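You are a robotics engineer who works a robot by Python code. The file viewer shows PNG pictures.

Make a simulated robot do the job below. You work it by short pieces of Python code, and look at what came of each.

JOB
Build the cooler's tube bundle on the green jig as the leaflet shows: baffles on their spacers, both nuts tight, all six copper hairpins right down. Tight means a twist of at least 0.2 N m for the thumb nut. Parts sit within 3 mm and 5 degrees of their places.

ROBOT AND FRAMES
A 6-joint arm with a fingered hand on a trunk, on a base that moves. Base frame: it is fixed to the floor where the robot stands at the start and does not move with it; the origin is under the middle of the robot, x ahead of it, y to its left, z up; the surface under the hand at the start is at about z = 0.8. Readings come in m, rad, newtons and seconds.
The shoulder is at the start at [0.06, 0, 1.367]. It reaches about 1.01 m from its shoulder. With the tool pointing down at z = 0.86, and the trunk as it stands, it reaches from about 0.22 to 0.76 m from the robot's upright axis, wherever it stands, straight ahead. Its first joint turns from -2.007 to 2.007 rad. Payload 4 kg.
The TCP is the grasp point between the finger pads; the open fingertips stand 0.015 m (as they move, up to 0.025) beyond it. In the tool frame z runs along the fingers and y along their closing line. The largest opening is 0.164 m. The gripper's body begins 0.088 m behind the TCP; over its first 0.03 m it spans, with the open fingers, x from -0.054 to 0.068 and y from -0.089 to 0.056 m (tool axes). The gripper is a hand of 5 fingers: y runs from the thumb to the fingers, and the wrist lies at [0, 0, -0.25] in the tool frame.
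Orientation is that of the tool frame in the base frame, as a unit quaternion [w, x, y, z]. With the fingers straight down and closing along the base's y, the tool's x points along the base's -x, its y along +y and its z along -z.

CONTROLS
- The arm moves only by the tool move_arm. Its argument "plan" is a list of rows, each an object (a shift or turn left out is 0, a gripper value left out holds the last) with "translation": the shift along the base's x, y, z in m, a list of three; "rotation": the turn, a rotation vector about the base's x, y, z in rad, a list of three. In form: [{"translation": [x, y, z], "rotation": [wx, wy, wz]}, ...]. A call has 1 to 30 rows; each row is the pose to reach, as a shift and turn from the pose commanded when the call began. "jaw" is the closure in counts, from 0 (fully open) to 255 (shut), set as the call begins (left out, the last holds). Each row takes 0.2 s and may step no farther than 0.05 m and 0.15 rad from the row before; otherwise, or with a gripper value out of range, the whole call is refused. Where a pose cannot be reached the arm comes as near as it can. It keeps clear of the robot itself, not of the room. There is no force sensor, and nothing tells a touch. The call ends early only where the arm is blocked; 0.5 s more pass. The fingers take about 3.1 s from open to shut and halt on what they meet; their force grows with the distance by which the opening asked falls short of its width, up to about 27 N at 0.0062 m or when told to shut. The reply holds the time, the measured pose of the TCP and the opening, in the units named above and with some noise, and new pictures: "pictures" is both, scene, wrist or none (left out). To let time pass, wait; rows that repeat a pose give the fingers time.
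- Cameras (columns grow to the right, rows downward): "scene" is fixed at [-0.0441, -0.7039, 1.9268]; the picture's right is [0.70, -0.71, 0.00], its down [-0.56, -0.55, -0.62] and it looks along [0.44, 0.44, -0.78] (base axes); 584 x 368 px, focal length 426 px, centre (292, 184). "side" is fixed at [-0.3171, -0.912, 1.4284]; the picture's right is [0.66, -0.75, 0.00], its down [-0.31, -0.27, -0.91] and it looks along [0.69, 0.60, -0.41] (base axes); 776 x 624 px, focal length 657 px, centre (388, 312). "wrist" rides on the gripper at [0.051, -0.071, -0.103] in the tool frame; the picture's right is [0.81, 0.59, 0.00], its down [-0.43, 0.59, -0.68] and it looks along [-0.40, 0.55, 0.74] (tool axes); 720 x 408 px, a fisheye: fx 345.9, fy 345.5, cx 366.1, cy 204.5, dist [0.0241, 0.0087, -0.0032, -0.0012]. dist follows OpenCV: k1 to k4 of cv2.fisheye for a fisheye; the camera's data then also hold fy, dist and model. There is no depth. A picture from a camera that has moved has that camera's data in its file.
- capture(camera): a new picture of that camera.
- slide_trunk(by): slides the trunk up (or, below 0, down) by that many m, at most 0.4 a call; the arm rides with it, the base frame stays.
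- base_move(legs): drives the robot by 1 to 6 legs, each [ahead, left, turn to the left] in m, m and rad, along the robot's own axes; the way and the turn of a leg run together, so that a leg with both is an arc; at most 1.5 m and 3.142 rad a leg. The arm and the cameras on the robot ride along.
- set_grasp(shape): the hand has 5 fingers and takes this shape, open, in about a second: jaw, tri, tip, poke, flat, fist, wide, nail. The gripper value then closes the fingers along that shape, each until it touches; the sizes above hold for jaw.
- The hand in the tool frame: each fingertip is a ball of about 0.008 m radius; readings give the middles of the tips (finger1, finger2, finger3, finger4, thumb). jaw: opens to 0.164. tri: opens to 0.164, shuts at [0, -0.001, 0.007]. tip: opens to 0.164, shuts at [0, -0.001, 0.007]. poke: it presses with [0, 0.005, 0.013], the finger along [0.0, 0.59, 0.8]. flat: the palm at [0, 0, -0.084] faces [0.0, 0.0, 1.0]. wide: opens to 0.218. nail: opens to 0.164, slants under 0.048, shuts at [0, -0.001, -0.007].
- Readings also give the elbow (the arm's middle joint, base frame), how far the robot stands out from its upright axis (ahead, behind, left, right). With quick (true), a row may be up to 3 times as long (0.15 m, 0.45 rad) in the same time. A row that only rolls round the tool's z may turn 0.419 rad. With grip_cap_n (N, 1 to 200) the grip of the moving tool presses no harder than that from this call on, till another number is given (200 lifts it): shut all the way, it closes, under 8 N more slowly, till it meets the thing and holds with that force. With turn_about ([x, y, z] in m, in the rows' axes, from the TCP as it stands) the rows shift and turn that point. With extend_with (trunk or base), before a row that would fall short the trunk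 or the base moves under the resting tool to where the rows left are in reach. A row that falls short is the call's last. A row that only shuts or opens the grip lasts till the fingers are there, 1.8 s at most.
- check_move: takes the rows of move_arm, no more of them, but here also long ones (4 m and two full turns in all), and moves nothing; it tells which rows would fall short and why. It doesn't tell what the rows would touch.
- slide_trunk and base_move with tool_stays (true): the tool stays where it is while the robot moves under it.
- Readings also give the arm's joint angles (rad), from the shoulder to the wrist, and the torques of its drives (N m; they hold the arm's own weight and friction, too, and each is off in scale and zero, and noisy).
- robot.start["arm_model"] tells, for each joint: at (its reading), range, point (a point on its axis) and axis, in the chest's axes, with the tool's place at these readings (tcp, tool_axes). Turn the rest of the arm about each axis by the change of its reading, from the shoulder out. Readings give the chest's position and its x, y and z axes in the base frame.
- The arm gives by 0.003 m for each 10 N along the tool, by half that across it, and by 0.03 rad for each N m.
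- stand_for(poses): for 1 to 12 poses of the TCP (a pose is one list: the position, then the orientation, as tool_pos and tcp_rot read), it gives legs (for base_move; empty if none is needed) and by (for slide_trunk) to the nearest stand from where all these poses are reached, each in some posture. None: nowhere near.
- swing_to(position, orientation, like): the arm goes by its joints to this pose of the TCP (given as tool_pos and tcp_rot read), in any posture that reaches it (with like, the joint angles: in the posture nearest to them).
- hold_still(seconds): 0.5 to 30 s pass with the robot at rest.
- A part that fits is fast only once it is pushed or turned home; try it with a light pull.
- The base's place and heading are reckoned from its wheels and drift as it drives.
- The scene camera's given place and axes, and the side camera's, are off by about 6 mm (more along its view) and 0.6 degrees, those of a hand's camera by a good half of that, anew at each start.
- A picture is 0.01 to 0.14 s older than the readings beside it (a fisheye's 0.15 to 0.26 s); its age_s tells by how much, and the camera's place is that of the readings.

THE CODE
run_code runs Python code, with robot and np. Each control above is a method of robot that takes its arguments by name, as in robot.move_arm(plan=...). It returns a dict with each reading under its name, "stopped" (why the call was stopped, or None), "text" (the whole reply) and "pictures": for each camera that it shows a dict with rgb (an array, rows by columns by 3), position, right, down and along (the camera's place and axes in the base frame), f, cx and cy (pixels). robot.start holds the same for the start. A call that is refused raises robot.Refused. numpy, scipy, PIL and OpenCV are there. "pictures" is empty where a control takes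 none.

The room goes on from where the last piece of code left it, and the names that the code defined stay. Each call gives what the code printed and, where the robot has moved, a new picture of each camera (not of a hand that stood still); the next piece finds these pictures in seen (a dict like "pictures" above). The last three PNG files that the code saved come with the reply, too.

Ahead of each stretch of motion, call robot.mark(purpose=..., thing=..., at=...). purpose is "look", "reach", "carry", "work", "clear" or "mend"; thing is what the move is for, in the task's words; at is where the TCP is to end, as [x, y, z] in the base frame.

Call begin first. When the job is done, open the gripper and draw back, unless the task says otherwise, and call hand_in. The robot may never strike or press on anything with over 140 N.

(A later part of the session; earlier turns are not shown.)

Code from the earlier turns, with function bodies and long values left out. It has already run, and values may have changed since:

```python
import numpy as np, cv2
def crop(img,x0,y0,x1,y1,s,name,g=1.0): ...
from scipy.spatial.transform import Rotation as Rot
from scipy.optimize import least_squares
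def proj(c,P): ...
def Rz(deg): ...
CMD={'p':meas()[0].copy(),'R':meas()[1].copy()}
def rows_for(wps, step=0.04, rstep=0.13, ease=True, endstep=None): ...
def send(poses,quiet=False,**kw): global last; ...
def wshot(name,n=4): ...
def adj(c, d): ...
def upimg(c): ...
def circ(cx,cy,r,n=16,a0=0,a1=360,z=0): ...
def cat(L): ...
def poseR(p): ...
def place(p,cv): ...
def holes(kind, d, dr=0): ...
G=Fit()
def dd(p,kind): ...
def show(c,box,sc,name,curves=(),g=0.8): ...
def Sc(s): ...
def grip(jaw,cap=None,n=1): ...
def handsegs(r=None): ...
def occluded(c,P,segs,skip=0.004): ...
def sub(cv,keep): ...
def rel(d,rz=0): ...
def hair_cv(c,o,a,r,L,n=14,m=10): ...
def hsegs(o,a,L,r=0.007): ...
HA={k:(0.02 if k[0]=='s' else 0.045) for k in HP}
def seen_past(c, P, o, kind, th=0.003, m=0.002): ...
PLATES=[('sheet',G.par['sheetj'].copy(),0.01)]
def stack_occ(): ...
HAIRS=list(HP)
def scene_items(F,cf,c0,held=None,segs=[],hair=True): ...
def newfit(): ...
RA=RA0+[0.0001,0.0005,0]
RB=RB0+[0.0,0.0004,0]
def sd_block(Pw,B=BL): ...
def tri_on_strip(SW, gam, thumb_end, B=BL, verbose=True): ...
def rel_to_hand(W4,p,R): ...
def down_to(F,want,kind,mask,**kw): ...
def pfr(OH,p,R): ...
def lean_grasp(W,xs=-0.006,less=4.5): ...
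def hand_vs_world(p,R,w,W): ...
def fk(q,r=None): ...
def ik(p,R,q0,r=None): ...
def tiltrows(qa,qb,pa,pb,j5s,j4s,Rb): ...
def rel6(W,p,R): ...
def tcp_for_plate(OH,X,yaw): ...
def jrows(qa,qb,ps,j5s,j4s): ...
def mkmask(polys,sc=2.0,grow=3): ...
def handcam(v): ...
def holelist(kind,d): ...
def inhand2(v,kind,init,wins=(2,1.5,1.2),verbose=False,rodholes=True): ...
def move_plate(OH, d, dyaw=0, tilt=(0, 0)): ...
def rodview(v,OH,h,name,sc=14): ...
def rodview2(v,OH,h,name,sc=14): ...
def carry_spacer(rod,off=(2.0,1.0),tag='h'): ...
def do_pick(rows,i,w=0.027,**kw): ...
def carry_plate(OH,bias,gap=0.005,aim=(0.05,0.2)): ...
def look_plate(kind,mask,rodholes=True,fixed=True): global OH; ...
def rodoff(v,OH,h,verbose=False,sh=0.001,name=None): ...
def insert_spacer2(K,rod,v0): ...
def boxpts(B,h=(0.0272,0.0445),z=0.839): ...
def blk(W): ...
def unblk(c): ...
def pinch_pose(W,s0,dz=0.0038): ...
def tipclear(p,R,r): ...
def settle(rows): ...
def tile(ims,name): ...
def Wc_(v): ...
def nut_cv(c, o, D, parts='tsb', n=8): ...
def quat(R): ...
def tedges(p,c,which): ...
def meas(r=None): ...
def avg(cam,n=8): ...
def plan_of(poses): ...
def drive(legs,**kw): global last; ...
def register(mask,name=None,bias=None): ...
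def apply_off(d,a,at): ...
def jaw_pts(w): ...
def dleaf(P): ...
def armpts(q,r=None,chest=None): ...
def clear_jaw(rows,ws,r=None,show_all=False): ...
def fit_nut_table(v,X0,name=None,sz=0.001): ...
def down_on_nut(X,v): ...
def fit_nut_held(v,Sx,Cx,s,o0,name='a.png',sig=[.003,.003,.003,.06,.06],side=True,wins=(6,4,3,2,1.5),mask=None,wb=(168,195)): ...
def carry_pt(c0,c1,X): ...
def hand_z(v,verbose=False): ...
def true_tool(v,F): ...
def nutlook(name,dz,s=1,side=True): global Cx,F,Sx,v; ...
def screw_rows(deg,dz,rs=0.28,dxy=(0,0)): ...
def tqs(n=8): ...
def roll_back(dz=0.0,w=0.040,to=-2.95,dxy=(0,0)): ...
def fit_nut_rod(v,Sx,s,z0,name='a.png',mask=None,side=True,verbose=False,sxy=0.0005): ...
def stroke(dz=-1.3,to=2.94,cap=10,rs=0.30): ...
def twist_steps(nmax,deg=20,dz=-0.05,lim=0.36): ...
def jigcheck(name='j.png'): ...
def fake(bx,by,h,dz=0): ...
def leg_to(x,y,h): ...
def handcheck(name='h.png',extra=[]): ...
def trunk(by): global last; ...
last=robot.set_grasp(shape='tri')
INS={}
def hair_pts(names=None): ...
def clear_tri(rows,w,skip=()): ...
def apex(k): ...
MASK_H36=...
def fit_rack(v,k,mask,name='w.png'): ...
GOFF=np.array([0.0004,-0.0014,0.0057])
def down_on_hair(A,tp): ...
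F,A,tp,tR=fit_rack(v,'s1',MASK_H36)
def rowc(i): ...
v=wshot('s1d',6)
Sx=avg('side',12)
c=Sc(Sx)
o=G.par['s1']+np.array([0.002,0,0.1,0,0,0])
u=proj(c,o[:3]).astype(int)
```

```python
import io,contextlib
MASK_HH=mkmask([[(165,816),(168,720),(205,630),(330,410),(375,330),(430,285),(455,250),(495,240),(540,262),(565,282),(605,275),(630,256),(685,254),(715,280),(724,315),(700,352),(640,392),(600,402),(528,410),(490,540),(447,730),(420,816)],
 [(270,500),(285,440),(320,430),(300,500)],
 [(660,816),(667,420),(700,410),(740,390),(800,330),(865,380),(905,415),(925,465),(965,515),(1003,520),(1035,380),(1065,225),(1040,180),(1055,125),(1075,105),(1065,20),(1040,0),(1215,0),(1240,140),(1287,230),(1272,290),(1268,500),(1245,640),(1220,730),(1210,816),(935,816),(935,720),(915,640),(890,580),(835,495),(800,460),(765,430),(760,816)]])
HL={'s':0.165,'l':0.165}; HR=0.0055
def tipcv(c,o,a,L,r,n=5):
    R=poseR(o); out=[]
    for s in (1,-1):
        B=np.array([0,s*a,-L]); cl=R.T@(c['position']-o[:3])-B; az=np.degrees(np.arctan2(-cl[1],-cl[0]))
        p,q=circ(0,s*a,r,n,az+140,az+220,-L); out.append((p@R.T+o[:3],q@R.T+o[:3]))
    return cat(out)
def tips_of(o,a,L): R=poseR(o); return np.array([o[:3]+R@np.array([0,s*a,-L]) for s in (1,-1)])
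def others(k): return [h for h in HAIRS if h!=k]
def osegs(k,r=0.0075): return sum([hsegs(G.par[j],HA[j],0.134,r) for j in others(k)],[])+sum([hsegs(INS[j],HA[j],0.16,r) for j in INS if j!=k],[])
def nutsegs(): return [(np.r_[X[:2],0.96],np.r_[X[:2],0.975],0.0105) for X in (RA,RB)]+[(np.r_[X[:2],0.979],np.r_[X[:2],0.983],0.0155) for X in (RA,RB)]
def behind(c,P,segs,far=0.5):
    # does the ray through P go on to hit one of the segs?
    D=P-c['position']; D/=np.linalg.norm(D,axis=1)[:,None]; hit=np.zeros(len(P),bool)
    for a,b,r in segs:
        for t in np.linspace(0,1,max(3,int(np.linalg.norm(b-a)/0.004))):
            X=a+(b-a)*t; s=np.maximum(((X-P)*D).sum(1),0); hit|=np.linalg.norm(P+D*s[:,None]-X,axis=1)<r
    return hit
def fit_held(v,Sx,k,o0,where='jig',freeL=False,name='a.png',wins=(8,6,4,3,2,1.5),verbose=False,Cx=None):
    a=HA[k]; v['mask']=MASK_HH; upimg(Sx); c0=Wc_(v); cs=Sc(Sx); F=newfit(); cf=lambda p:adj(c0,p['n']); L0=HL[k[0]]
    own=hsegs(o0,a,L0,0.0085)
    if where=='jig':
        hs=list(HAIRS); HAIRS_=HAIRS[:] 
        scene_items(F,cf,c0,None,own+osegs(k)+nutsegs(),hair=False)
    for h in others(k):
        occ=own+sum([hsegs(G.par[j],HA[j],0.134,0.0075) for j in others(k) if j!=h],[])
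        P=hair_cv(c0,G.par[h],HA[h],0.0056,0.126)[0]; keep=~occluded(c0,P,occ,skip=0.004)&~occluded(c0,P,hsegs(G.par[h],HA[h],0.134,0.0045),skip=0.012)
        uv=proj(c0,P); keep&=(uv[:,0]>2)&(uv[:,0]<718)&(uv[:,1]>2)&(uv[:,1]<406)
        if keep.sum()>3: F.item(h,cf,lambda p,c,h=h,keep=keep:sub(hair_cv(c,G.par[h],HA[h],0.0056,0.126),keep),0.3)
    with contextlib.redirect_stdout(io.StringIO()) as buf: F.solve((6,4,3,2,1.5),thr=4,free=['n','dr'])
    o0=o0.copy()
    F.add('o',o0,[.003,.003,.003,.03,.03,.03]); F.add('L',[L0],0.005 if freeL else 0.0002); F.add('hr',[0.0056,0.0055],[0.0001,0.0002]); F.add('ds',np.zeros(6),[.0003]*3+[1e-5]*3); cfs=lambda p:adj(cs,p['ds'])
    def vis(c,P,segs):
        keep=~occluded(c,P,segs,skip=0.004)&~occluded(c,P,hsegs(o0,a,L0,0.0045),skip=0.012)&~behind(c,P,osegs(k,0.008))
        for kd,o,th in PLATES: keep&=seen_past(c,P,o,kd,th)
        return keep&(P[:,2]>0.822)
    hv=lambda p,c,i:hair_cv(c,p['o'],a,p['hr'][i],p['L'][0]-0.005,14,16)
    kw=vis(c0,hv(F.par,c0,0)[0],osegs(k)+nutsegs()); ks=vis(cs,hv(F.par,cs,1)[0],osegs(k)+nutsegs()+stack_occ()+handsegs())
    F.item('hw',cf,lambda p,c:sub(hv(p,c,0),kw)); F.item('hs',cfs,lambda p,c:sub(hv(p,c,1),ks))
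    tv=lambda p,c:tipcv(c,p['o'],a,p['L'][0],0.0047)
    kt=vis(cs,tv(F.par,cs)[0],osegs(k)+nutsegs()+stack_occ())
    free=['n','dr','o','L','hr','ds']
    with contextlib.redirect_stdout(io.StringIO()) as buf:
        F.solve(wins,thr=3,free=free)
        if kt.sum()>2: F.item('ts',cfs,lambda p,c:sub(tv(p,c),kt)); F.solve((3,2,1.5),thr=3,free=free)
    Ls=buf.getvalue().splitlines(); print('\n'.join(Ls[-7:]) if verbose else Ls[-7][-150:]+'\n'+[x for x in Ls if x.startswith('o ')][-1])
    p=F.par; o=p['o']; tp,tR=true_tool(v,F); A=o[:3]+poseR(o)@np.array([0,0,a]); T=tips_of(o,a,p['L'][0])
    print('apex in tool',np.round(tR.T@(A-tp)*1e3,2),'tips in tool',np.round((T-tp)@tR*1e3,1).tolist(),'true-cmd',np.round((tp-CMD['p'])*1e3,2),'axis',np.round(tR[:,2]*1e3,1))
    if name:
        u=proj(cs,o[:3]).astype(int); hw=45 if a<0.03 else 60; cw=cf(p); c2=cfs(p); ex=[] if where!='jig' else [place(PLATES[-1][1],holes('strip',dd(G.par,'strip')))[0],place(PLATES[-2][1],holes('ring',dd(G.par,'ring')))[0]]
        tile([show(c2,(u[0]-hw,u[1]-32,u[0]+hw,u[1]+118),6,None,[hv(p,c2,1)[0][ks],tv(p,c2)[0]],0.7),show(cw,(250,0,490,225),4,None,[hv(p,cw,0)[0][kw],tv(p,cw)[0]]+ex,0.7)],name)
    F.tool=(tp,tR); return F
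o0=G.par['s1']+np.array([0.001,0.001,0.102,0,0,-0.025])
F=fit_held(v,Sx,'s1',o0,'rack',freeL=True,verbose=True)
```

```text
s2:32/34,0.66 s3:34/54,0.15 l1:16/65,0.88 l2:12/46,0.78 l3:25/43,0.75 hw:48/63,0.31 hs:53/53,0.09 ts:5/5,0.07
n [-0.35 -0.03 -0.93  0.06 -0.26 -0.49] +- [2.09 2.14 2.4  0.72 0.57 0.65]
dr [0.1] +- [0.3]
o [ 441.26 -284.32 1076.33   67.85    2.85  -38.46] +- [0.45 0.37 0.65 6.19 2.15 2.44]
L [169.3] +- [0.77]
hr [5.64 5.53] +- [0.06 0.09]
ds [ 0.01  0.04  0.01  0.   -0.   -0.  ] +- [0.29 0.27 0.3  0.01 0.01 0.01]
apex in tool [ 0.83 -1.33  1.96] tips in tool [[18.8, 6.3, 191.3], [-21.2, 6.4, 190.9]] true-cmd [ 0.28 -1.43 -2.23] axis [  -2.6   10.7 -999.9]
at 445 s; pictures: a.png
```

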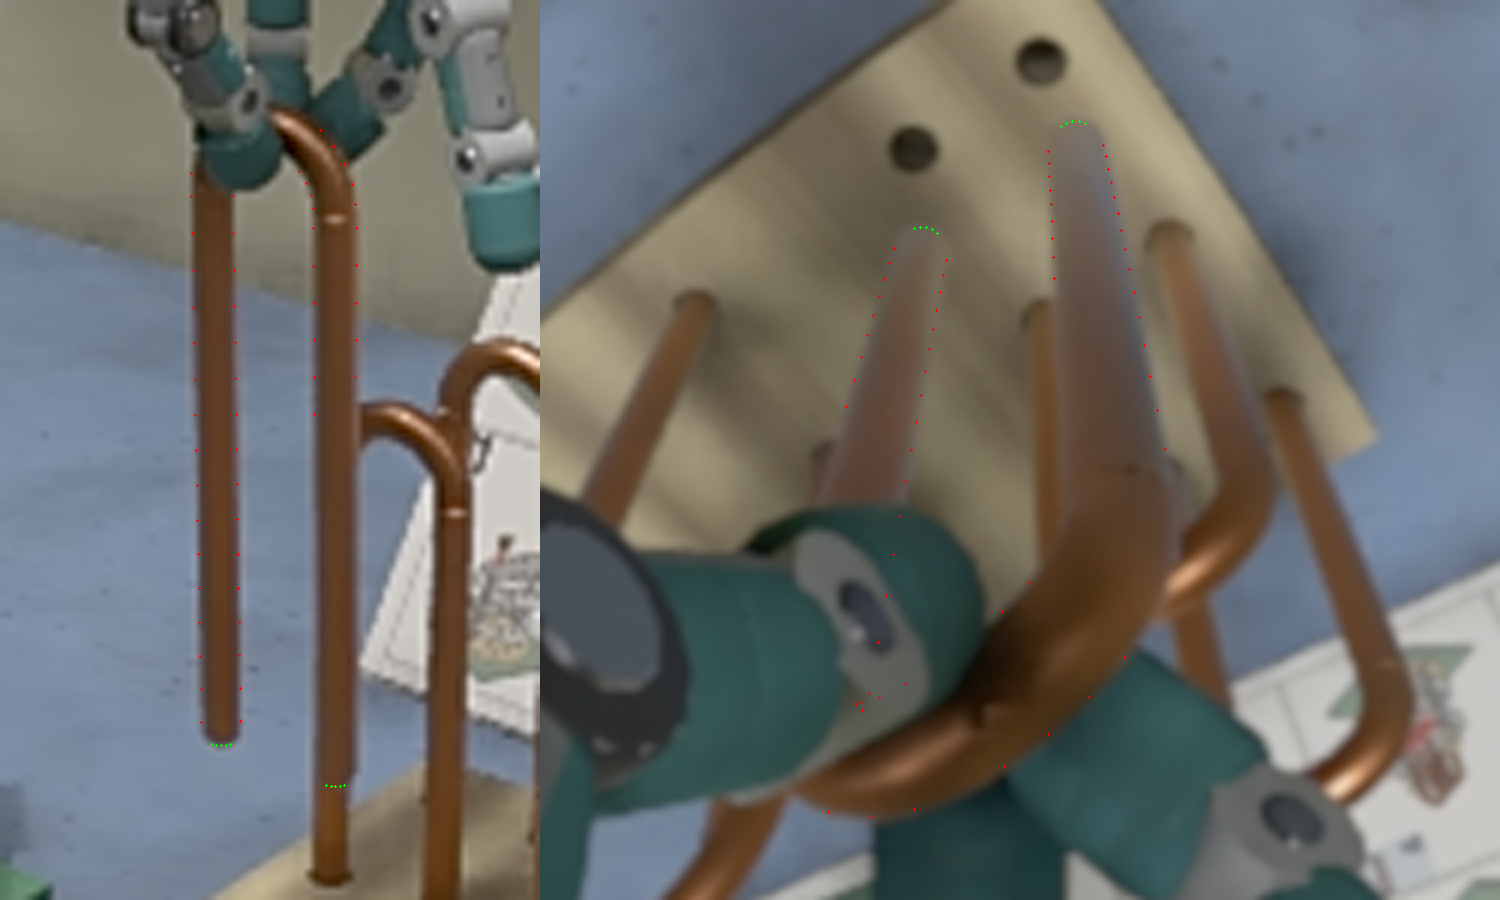

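```python
HL['s']=HL['l']=0.1693
YH=0.0645
def holemid(i,z): return np.r_[np.array([0.3771,-0.0795])+i*0.030*np.array([np.cos(YH),np.sin(YH)]),z]
def hpose(F,k,M,Rt=None,frac=1.0):
    # command pose that puts the held hairpin's tip middle at M, upright
    o=F.par['o']; tp,tR=F.tool; Rt=Rz(np.degrees(YH)) if Rt is None else Rt
    dR=Rot.from_rotvec(frac*Rot.from_matrix(Rt@poseR(o).T).as_rotvec()).as_matrix(); M0=tips_of(o,HA[k],F.par['L'][0]).mean(0)
    return (F.cmd[0]+(np.array(M)+dR@(tp-M0)-tp),dR@F.cmd[1])
def predict(F):
    # hairpin pose after the commanded motion since F was taken
    o=F.par['o']; tp,tR=F.tool; dR=CMD['R']@F.cmd[1].T; P=tp+(CMD['p']-F.cmd[0])+dR@(o[:3]-tp); R=dR@poseR(o)
    s=least_squares(lambda x:Rot.from_matrix(poseR(np.r_[P,x])@R.T).as_rotvec(),o[3:]); return np.r_[P,s.x]
def report(F,k,i):
    o=F.par['o']; T=tips_of(o,HA[k],F.par['L'][0]); R=Rz(np.degrees(YH)); H=np.array([holemid(i,0)+R@[0,s*HA[k],0] for s in (1,-1)])
    ax=poseR(o)[:,2]; print('tip z %.4f'%T[:,2].mean(),'tips-holes',np.round((T-H)[:,:2]*1e3,2).tolist(),'apex-axis',np.round((o[:3]+ax*HA[k]-holemid(i,0))[:2]*1e3,2),'up',np.round(ax[:2]*1e3,1),'yaw err %.1f'%((o[3]-YH)*1e3))
def look(name,k,i,o0=None,**kw):
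    global v,Sx,F
    o0=predict(F) if o0 is None else o0
    v=wshot(name,6); Sx=avg('side',12); F=fit_held(v,Sx,k,o0,**kw); F.cmd=(CMD['p'].copy(),CMD['R'].copy()); report(F,k,i)
F.cmd=(CMD['p'].copy(),CMD['R'].copy())
M0=tips_of(F.par['o'],0.02,0.1693).mean(0); print(M0)
wps=[hpose(F,'s1',np.r_[M0[:2]+[-0.004,0.012],0.972],frac=0.3),hpose(F,'s1',np.r_[0.424,-0.21,1.003],frac=0.7),hpose(F,'s1',holemid(1,1.003)+[0.001,-0.02,0]),hpose(F,'s1',holemid(1,0.99))+(0.02,),hpose(F,'s1',holemid(1,0.967))+(0.012,)]
rows=settle(rows_for(wps,step=0.032)); print(len(rows)); print(robot.check_move(plan=plan_of(rows))['text'][:100])
send(rows); print(last['fingertips'],last['joint angles'])
look('s1e','s1',1)
```

```text
[ 0.4478 -0.2838  0.9072]
14
every row is in reach
fingertips at the last pose, as now bent (base frame): [[0.372, 0.011, 1.157],
t 448.8 pos [ 0.4102 -0.0792  1.1601] yaw -86.15 err mm [ 1.9 -2.3 -0.3] rot mrad [5.8 2.7 3.6] w 0.009 tq [0.19, -11.03, -0.38, -10.33, 0.03, 0.3, -0.06] 
[[0.0881, -0.0293, 0.005], [0.0072, 0.0098, 0.0062], [-0.0069, 0.0098, 0.0061], [-0.0908, -0.0302, 0.005], [0.0002, -0.0111, 0.0061]] [-0.115, 0.328, 0.0, 2.093, 0.016, 0.757, 0.113]
47,0.21 stripr:15/15,0.29 jig:10/11,0.34 s2:6/65,0.32 s3:45/56,0.59 l1:0/64,-1.00 l2:0/66,-1.00 l3:8/60,1.03 hw:66/89,0.21 hs:75/76,0.13 ts:10/10,0.07
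o [ 406.41  -77.51 1137.76   75.53    4.67    4.31] +- [0.32 0.31 0.39 4.07 1.63 1.76]
apex in tool [ 0.46 -1.2   1.81] tips in tool [[19.8, 5.9, 191.0], [-20.2, 6.3, 190.9]] true-cmd [-0.41 -1.1  -0.92] axis [ -42.9    5.4 -999.1]
tip z 0.9685 tips-holes [[-1.58, 0.83], [-1.14, 0.86]] apex-axis [-0.54 -0.04] up [ 4.3 -4.7] yaw err 11.0
at 449 s; pictures: scene, wrist, side, a.png
```

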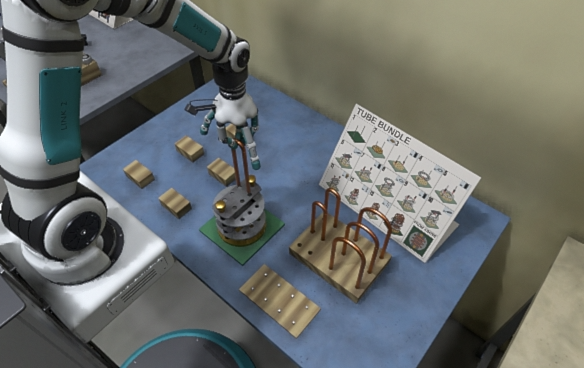

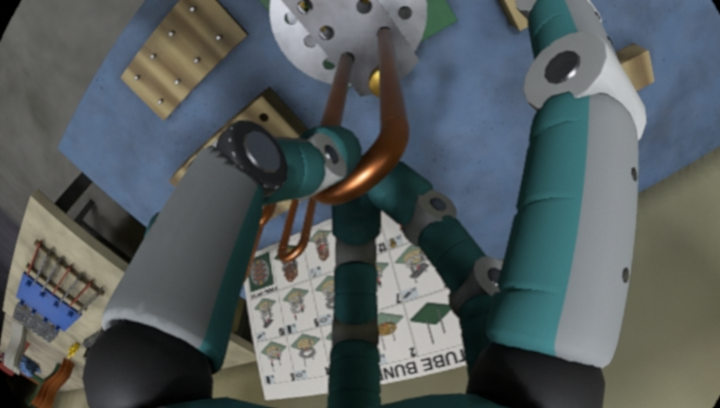

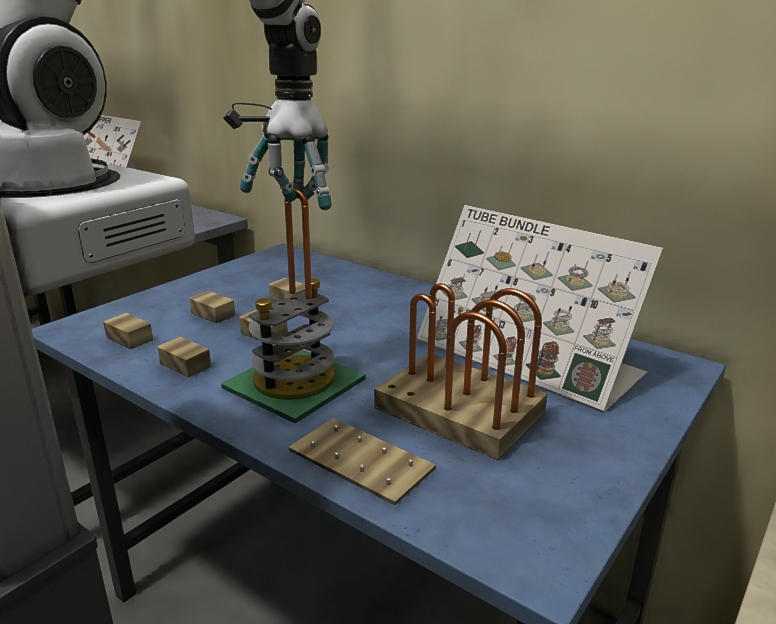

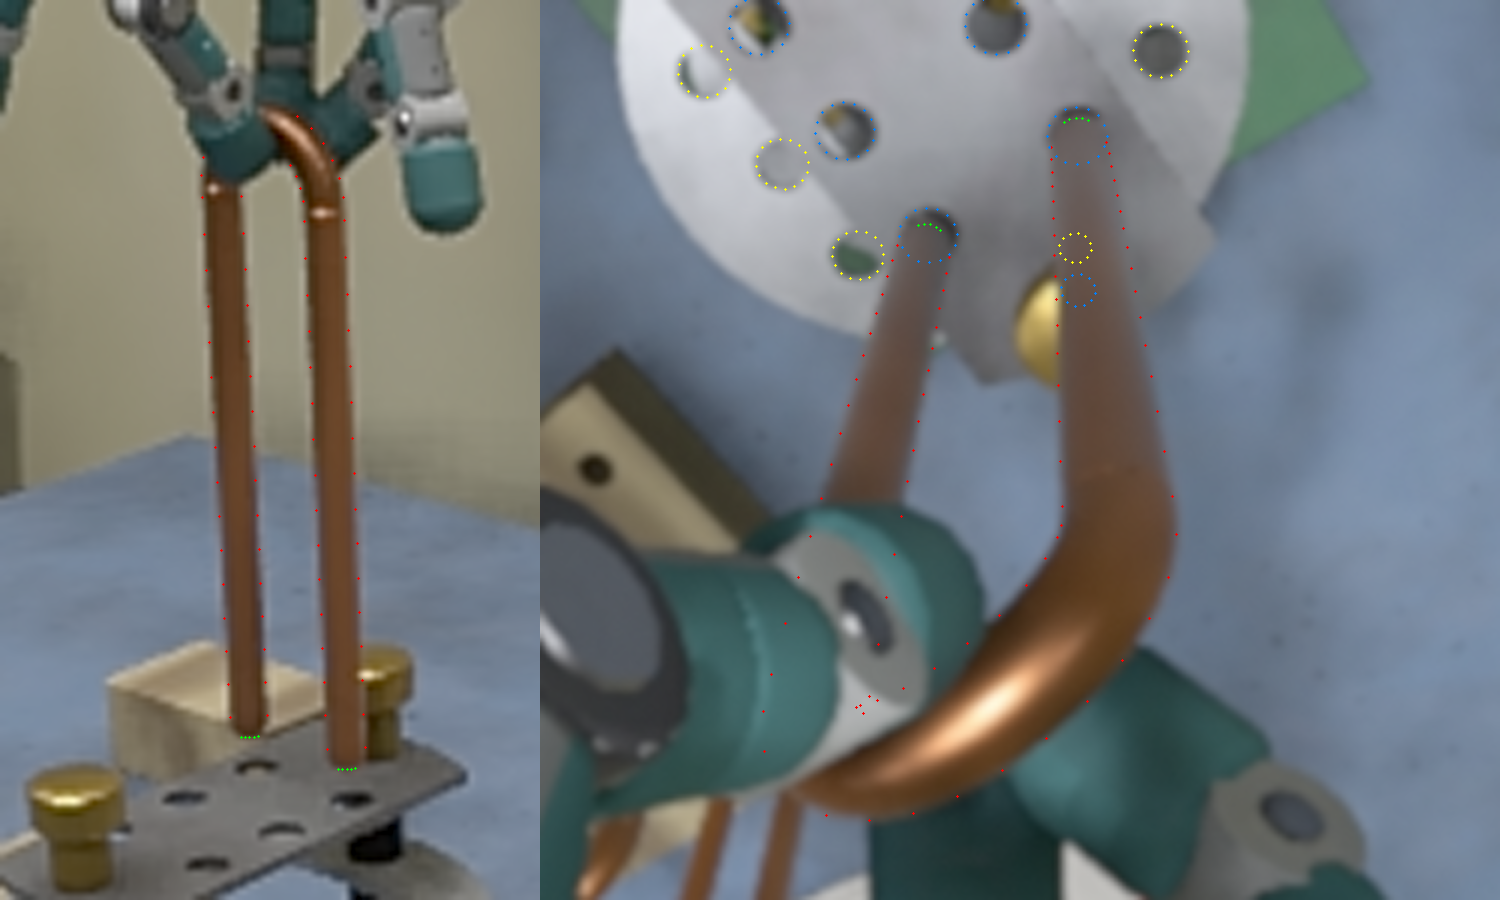

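```python
send(settle([hpose(F,'s1',holemid(1,0.9645)),hpose(F,'s1',holemid(1,0.9595))]))
look('s1f','s1',1,wins=(4,3,2,1.5))
```

```text
t 449.7 pos [ 0.4103 -0.0789  1.1502] yaw -87.03 err mm [ 1.5 -2.  -1.3] rot mrad [ 1.8  3.8 -0.8] w 0.009 tq [0.17, -12.25, -0.55, -9.96, 0.06, 0.11, -0.05] 
/49,0.19 stripr:14/14,0.45 jig:8/11,0.31 s2:7/64,0.29 s3:43/56,0.35 l1:0/64,-1.00 l2:0/66,-1.00 l3:9/59,1.06 hw:61/88,0.24 hs:75/75,0.12 ts:10/10,0.10
o [ 406.96  -78.32 1126.13   64.      1.34   -0.85] +- [0.31 0.32 0.41 4.13 1.77 1.8 ]
apex in tool [ 0.3  -0.7   2.94] tips in tool [[20.9, 6.3, 192.1], [-19.1, 6.7, 192.2]] true-cmd [-0.97 -1.74 -2.43] axis [ -36.9   -3.9 -999.3]
tip z 0.9567 tips-holes [[0.08, -0.53], [0.06, -0.53]] apex-axis [-0.09 -0.78] up [-0.8 -1.3] yaw err -0.5
at 450 s; pictures: scene, wrist, side, a.png
```

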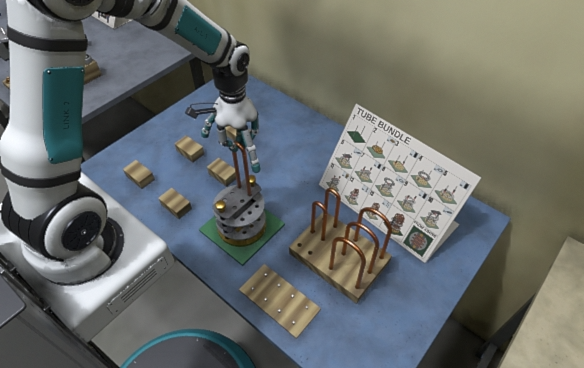

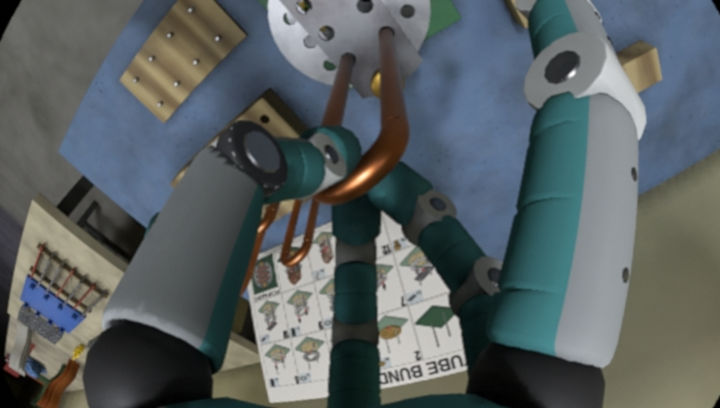

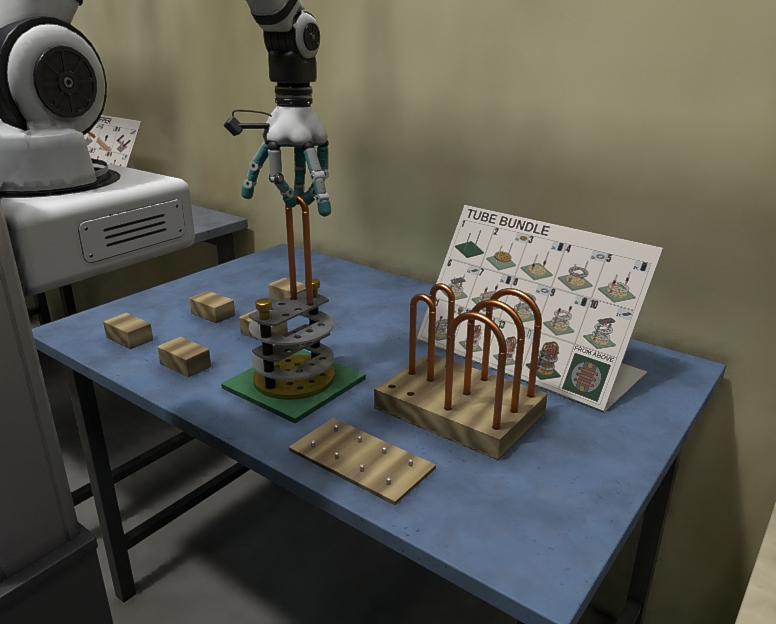

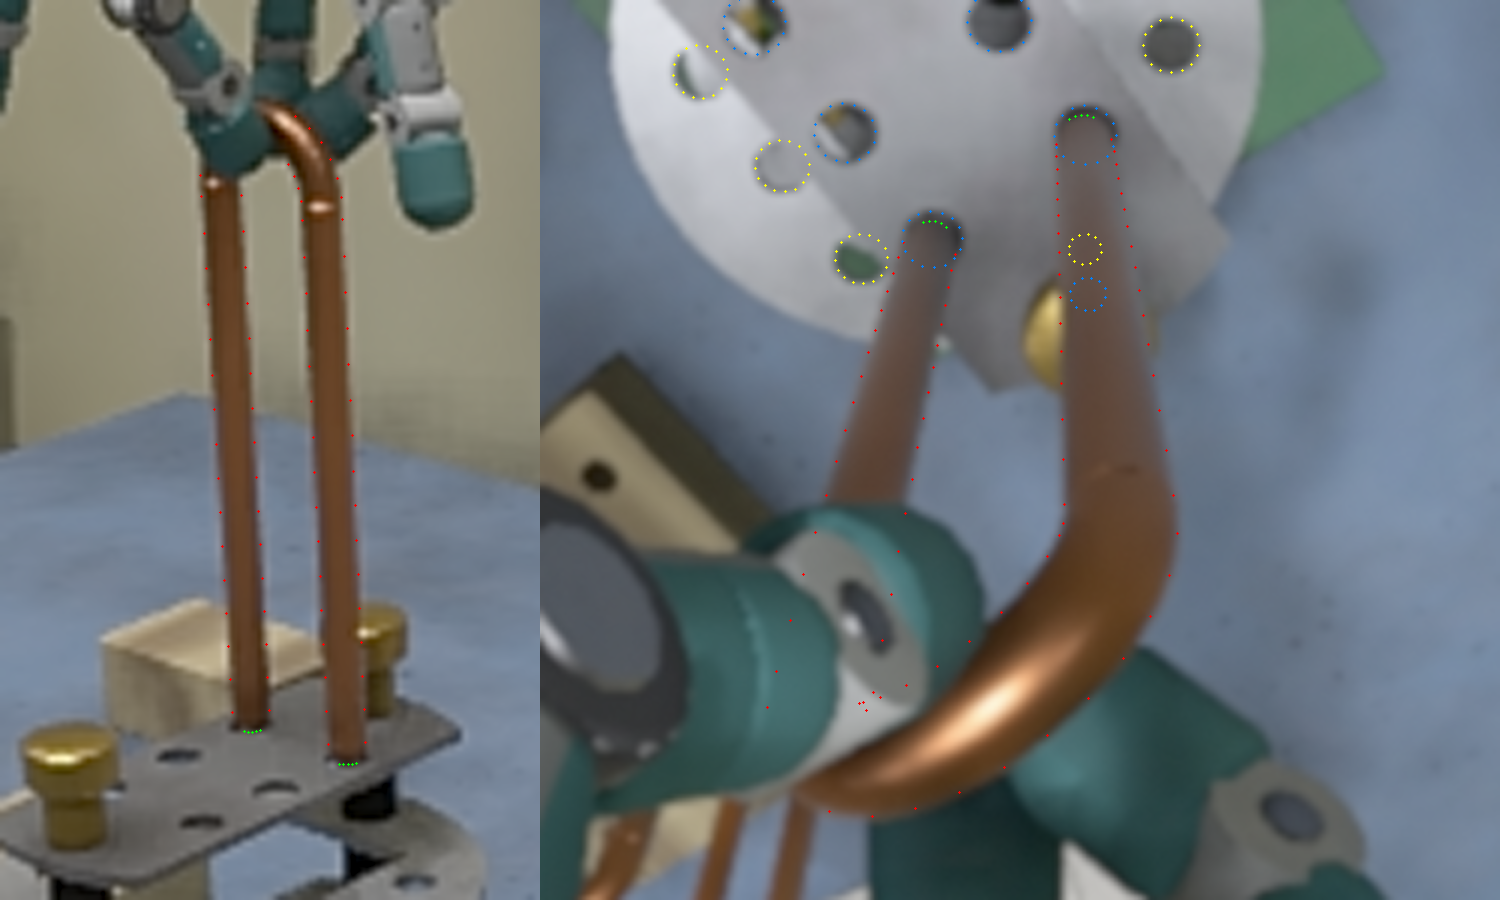

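```python
def nudge(F,i,z,g=1.0):
    # straight down to tip height z with the lateral error taken out, no turn
    o=F.par['o']; M0=tips_of(o,0.02,F.par['L'][0]).mean(0); mid=0.5*(M0+o[:3]); d=holemid(i,z)-np.r_[mid[:2],M0[2]]; d[:2]*=g
    return (F.cmd[0]+d,F.cmd[1])
send(settle([nudge(F,1,0.954,0.8),nudge(F,1,0.9505,0.8)]))
look('s1g','s1',1,wins=(4,3,2,1.5))
```

```text
t 450.6 pos [ 0.4086 -0.0778  1.1432] yaw -86.95 err mm [-0.2 -1.4 -2. ] rot mrad [0.4 2.4 0.6] w 0.0087 tq [0.81, -12.02, -0.15, -10.54, -0.01, 0.37, -0.06] 
.14 striph:48/49,0.32 stripr:15/15,0.34 jig:10/11,0.24 s2:7/64,0.14 s3:48/58,0.43 l1:0/64,-1.00 l2:0/66,-1.00 l3:8/59,0.96 hw:59/85,0.18 hs:68/69,0.11
o [ 406.64  -77.15 1121.49   59.11    2.08   -0.14] +- [0.31 0.3  0.56 4.13 1.76 1.96]
apex in tool [ 0.54 -1.49  1.75] tips in tool [[21.1, 5.8, 190.8], [-18.9, 6.0, 191.0]] true-cmd [-0.53 -1.3  -2.05] axis [ -38.6   -2.8 -999.3]
tip z 0.9522 tips-holes [[-0.27, 0.78], [-0.48, 0.76]] apex-axis [-0.4   0.38] up [-0.1 -2.1] yaw err -5.4
at 451 s; pictures: scene, wrist, side, a.png
```

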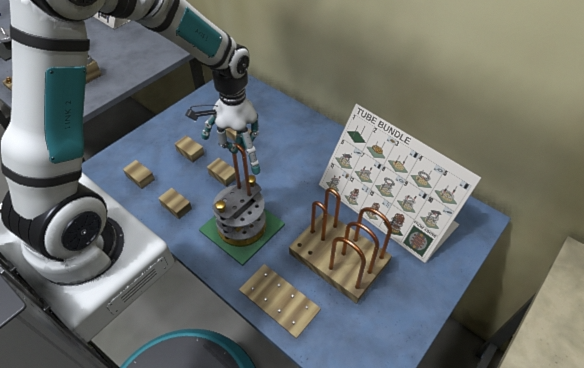

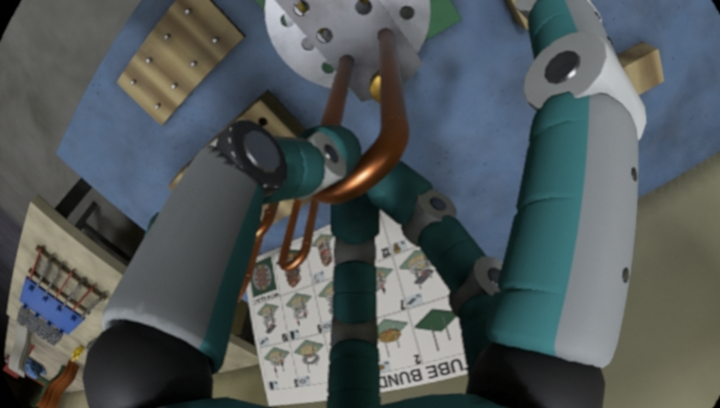

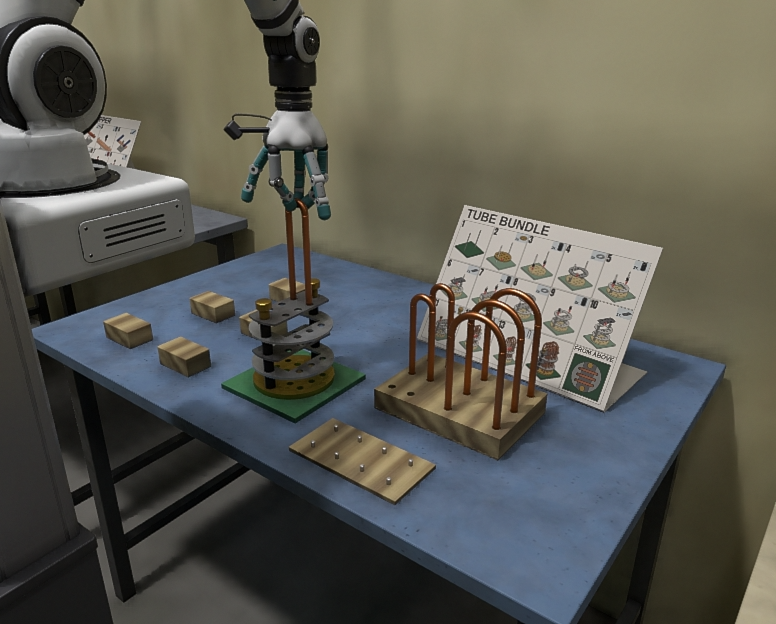

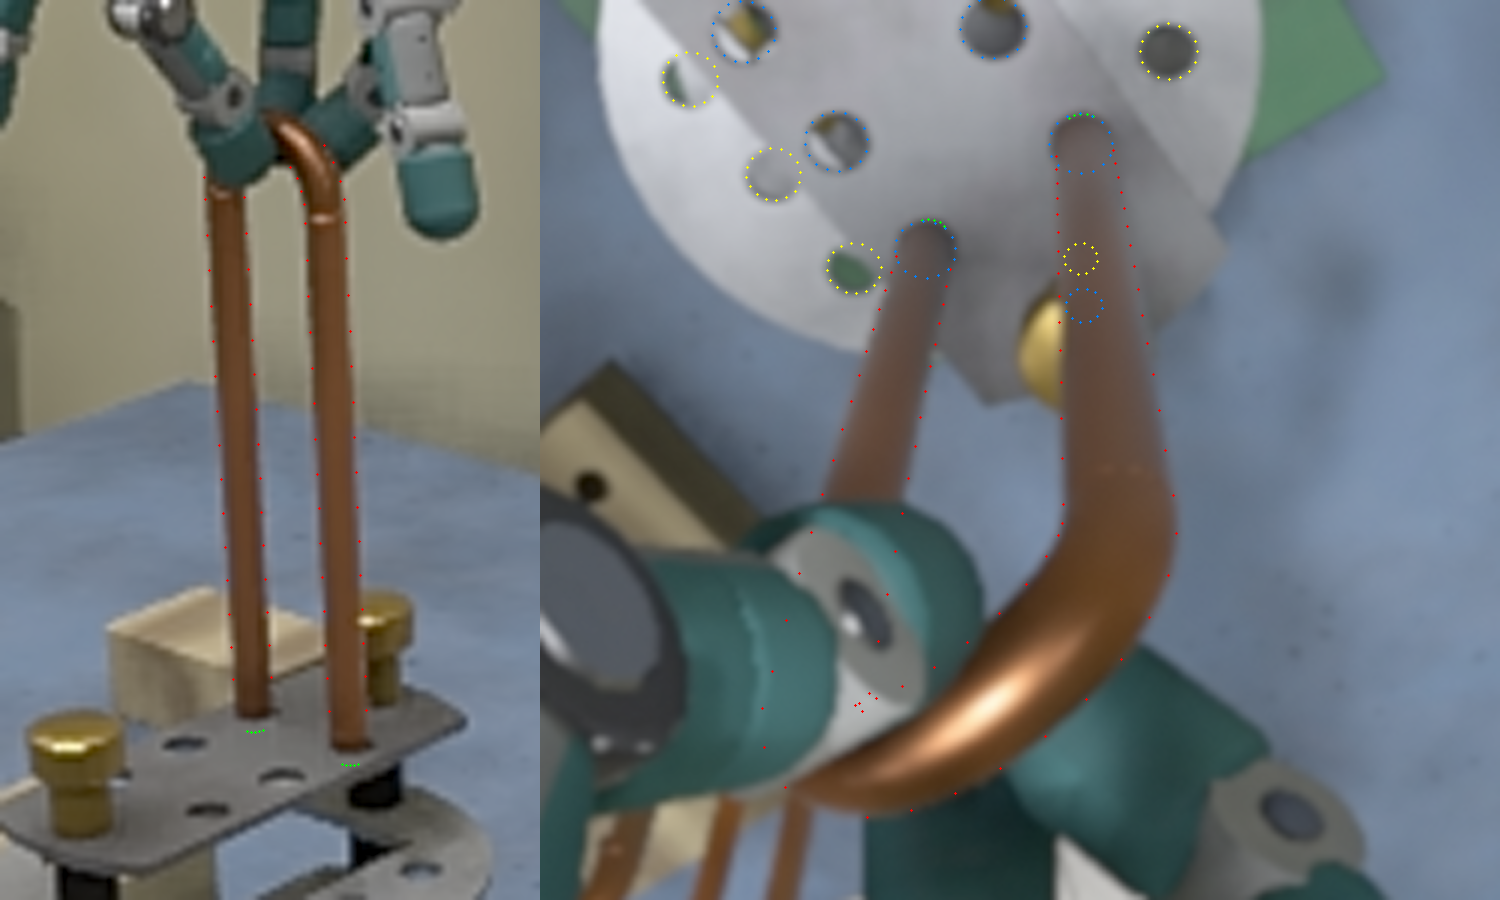

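```python
send(settle(rows_for([nudge(F,1,0.8915,0.5)+(0.014,)])))
print(last['fingertips'])
look('s1h','s1',1,wins=(4,3,2,1.5))
```

```text
t 453.0 pos [ 0.4107 -0.0782  1.0823] yaw -86.95 err mm [ 1.7 -1.5 -2.2] rot mrad [0.4 2.4 0.6] w 0.01 tq [-0.17, -12.89, 0.33, -8.88, -0.09, 0.12, -0.04] 
[[0.0881, -0.0293, 0.005], [0.0065, 0.0089, 0.0048], [-0.0071, 0.0096, 0.0042], [-0.0908, -0.0302, 0.005], [0.0002, -0.0111, 0.0061]]
/61,0.35 stripr:18/18,0.44 jig:10/10,0.27 s2:12/66,0.17 s3:66/68,0.41 l1:0/64,-1.00 l2:0/67,-1.00 l3:6/54,0.93 hw:41/66,0.21 hs:58/60,0.13 ts:3/3,0.25
o [ 406.5   -78.96 1060.66   54.88    8.71  -12.9 ] +- [0.27 0.25 0.45 4.77 2.19 2.22]
apex in tool [ 0.43 -1.53  1.59] tips in tool [[22.1, 8.4, 190.5], [-17.9, 8.4, 190.8]] true-cmd [-1.08 -2.83 -2.34] axis [ -39.    -3.  -999.2]
tip z 0.8914 tips-holes [[1.84, 0.1], [1.46, 0.08]] apex-axis [-0.79 -1.56] up [-12.9  -8.7] yaw err -9.6
at 453 s; pictures: scene, wrist, side, a.png
```

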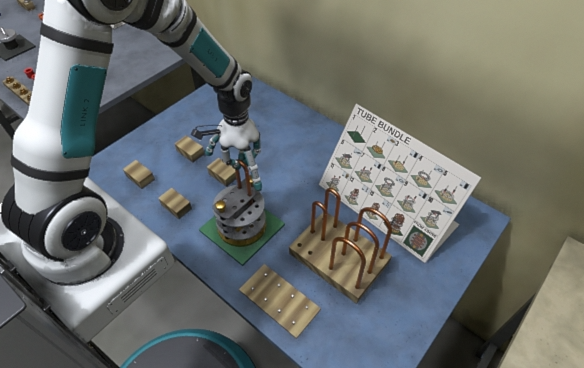

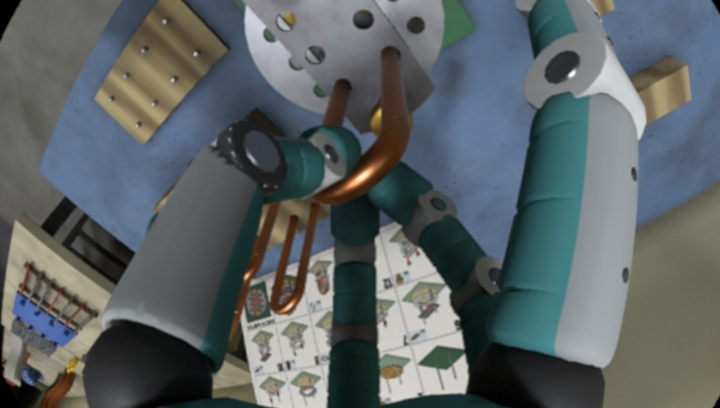

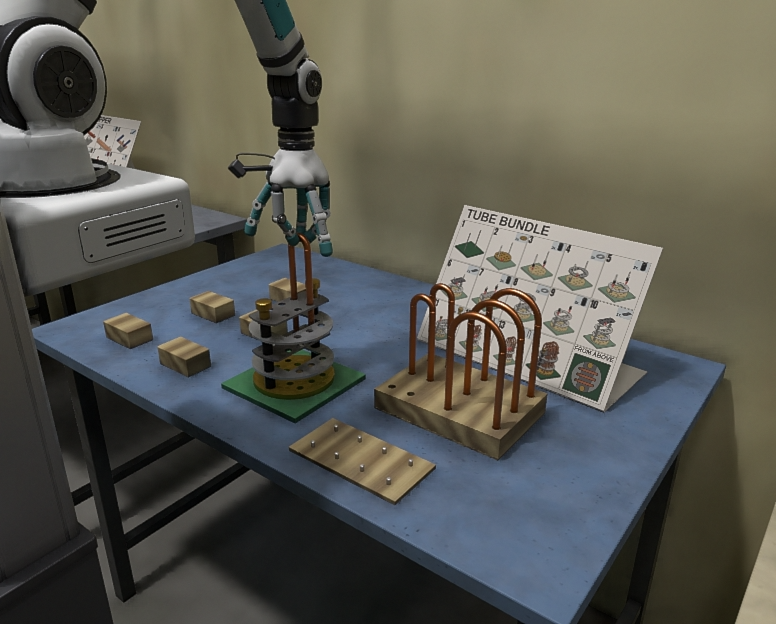

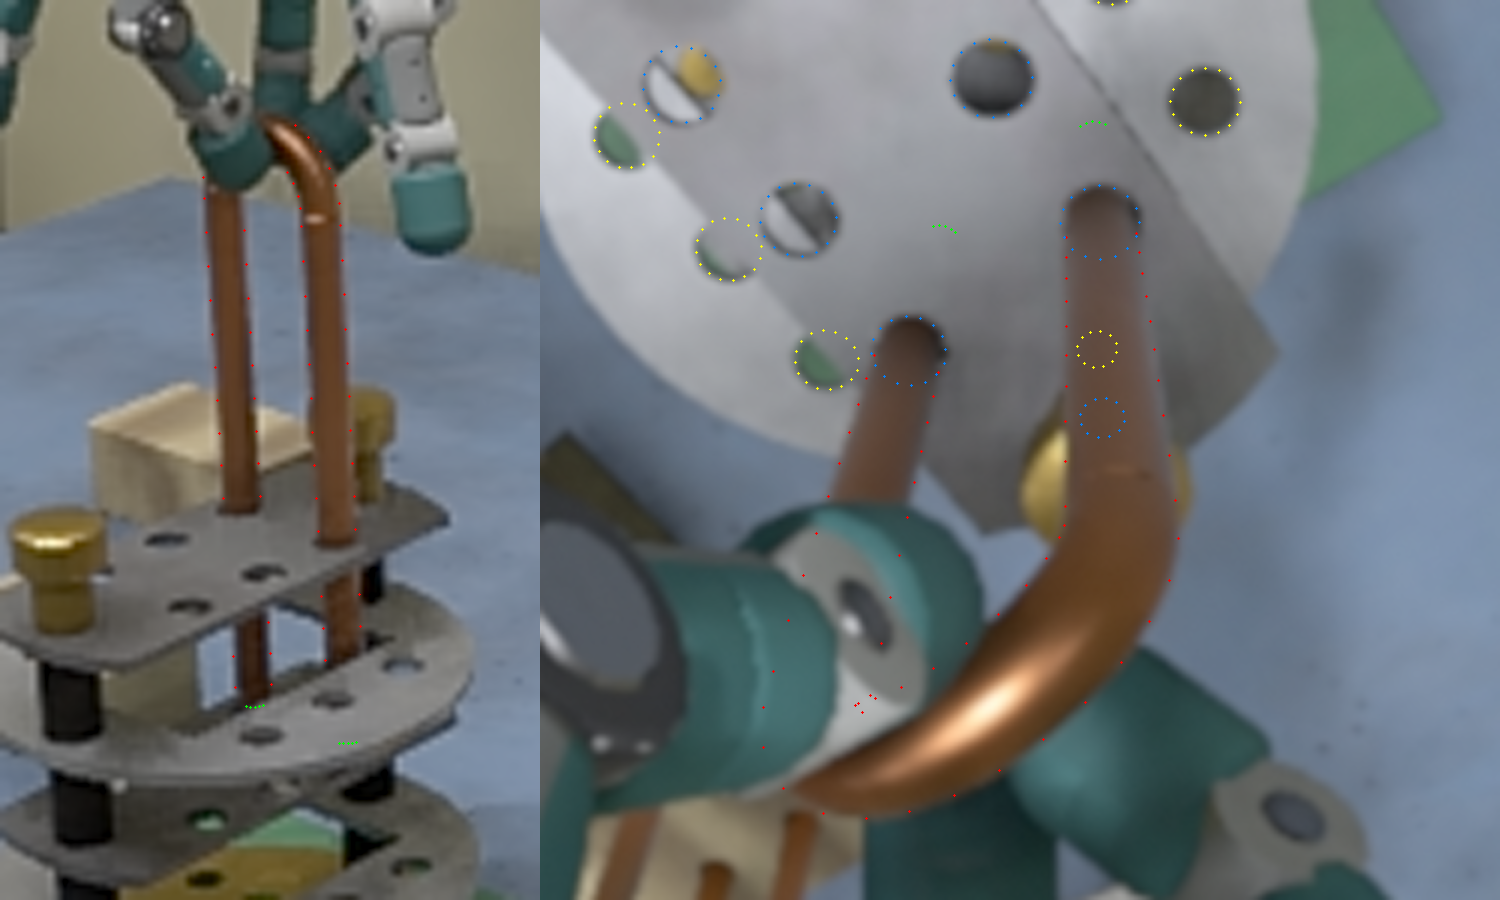

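```python
send(settle([hpose(F,'s1',holemid(1,0.8905))]))
print(last['fingertips'])
look('s1i','s1',1,wins=(4,3,2,1.5))
```

```text
t 453.8 pos [ 0.4112 -0.0768  1.0824] yaw -86.46 err mm [ 1.4 -1.7 -1.3] rot mrad [ 7.6  2.3 -0.6] w 0.01 tq [-0.24, -13.09, -0.7, -8.43, -0.01, 0.08, -0.08] 
[[0.0881, -0.0293, 0.005], [0.0065, 0.0089, 0.0048], [-0.0071, 0.0096, 0.0042], [-0.0908, -0.0302, 0.005], [0.0002, -0.0111, 0.0061]]
14 striph:50/60,0.29 stripr:15/17,0.32 jig:10/10,0.26 s2:11/65,0.08 s3:64/68,0.40 l1:0/64,-1.00 l2:0/67,-1.00 l3:3/53,0.80 hw:42/66,0.22 hs:59/61,0.13
o [ 407.84  -76.69 1060.4    68.36    2.7    -0.5 ] +- [0.29 0.25 0.54 4.76 2.21 2.37]
apex in tool [ 0.57 -1.48  1.45] tips in tool [[21.2, 8.1, 190.4], [-18.8, 8.3, 190.6]] true-cmd [-0.35 -2.16 -1.91] axis [ -50.3   -3.6 -998.7]
tip z 0.8911 tips-holes [[0.8, 1.32], [0.96, 1.33]] apex-axis [0.79 0.82] up [-0.5 -2.7] yaw err 3.9
at 454 s; pictures: scene, wrist, side, a.png
```

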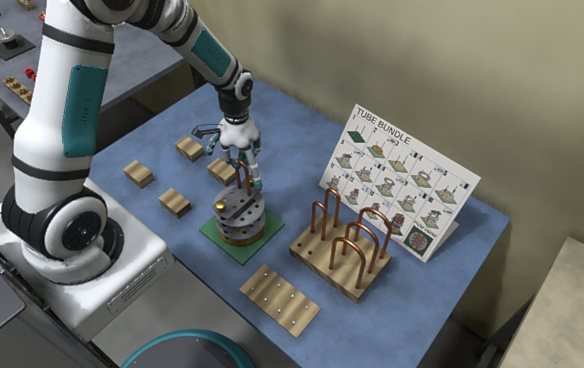

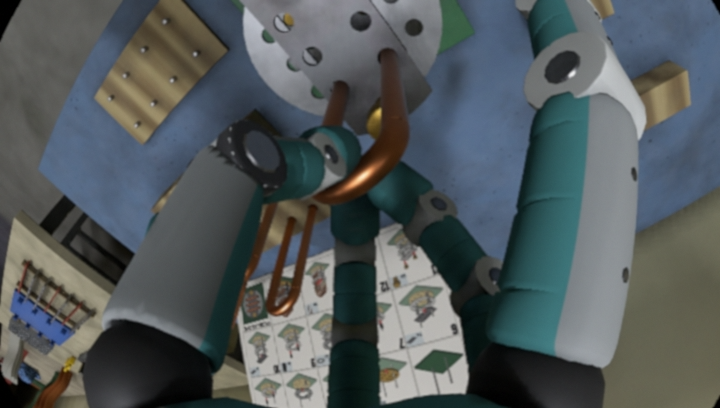

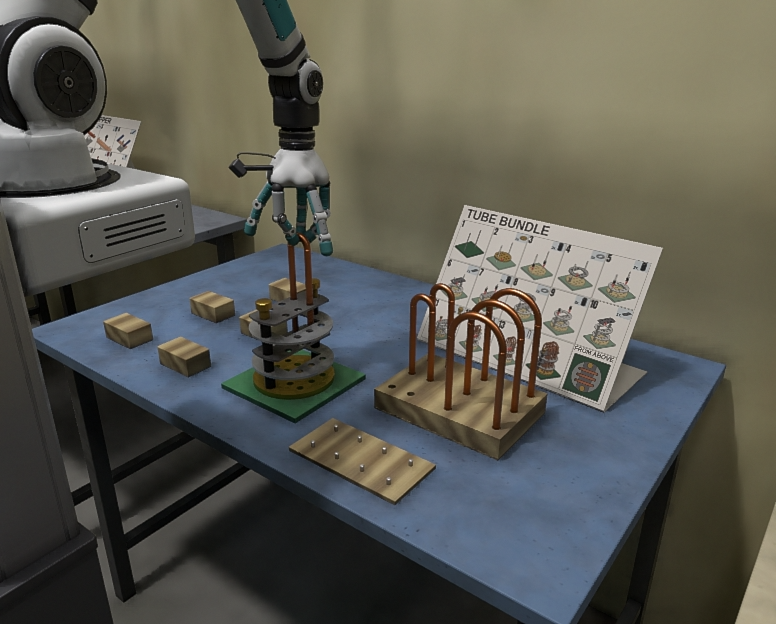

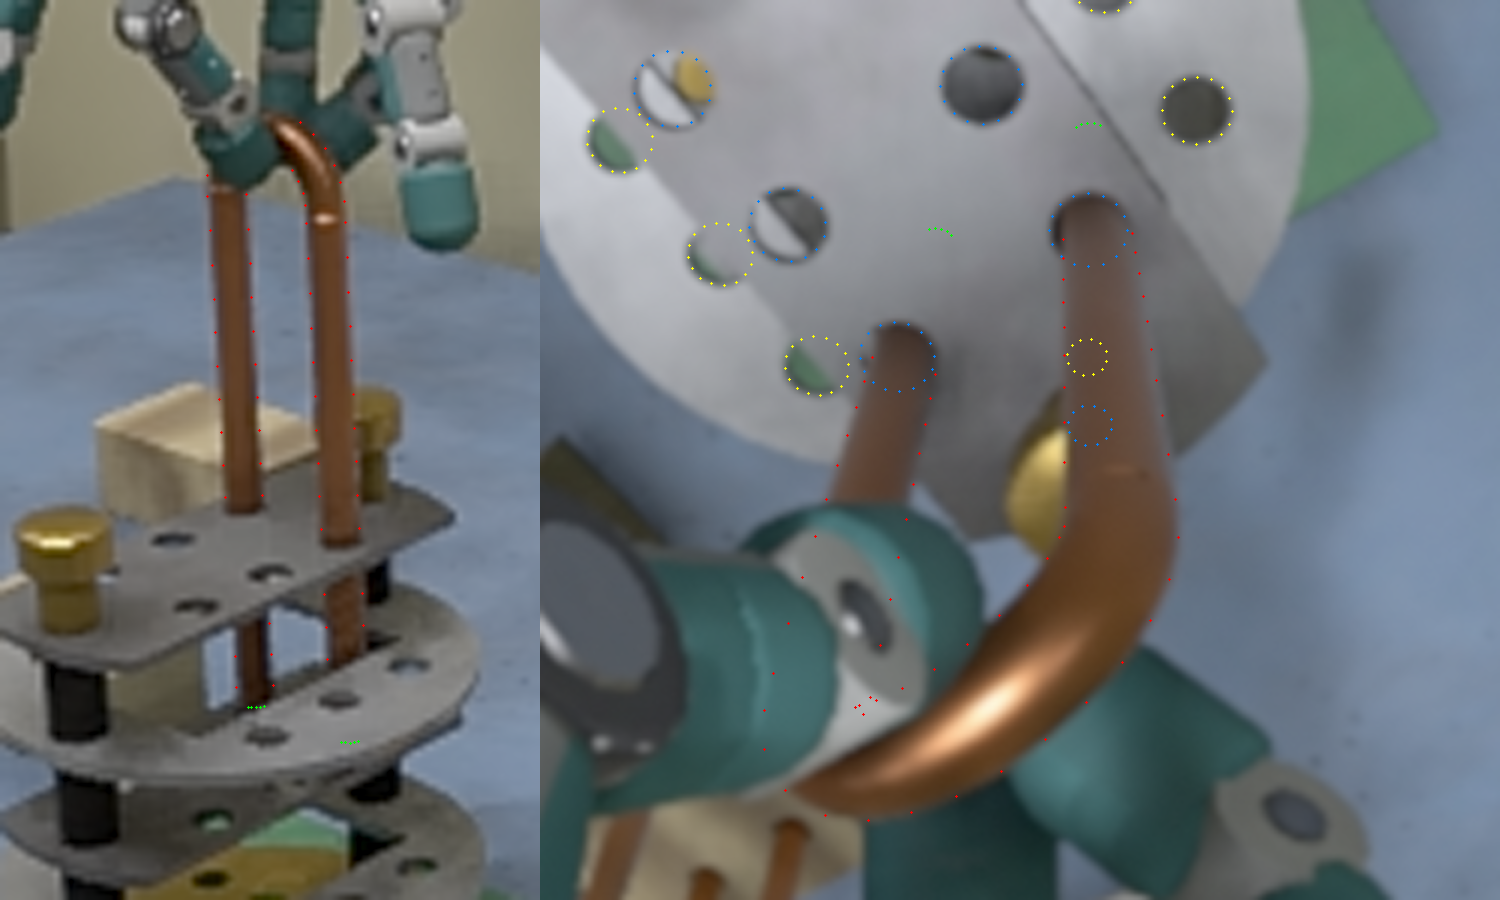

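```python
send(settle([nudge(F,1,0.8895,0.6),nudge(F,1,0.886,0.6),nudge(F,1,0.883,0.6)]))
print(last['fingertips'])
look('s1j','s1',1,wins=(4,3,2,1.5))
```

```text
t 455.3 pos [ 0.4101 -0.0777  1.0735] yaw -86.46 err mm [ 0.8 -2.  -2.1] rot mrad [ 7.6  2.3 -0.6] w 0.01 tq [0.33, -13.57, -1.16, -7.98, -0.01, 0.15, -0.03] 
[[0.0881, -0.0293, 0.005], [0.007, 0.0105, 0.0049], [-0.0072, 0.0089, 0.0061], [-0.0908, -0.0302, 0.005], [0.0002, -0.0111, 0.0061]]
10 striph:54/61,0.31 stripr:15/17,0.21 jig:10/11,0.28 s2:12/66,0.11 s3:66/68,0.41 l1:0/64,-1.00 l2:0/67,-1.00 l3:4/53,0.84 hw:35/62,0.28 hs:56/57,0.12
o [ 406.74  -77.27 1052.19   65.71    2.25    1.92] +- [0.29 0.26 0.52 5.28 2.6  2.56]
apex in tool [ 0.55 -1.36  1.83] tips in tool [[21.1, 7.9, 190.8], [-18.9, 8.1, 191.0]] true-cmd [-0.98 -2.06 -1.62] axis [ -51.1   -3.8 -998.7]
tip z 0.8829 tips-holes [[-0.64, 0.67], [-0.6, 0.68]] apex-axis [-0.26  0.25] up [ 1.9 -2.2] yaw err 1.2
at 456 s; pictures: scene, wrist, side, a.png
```

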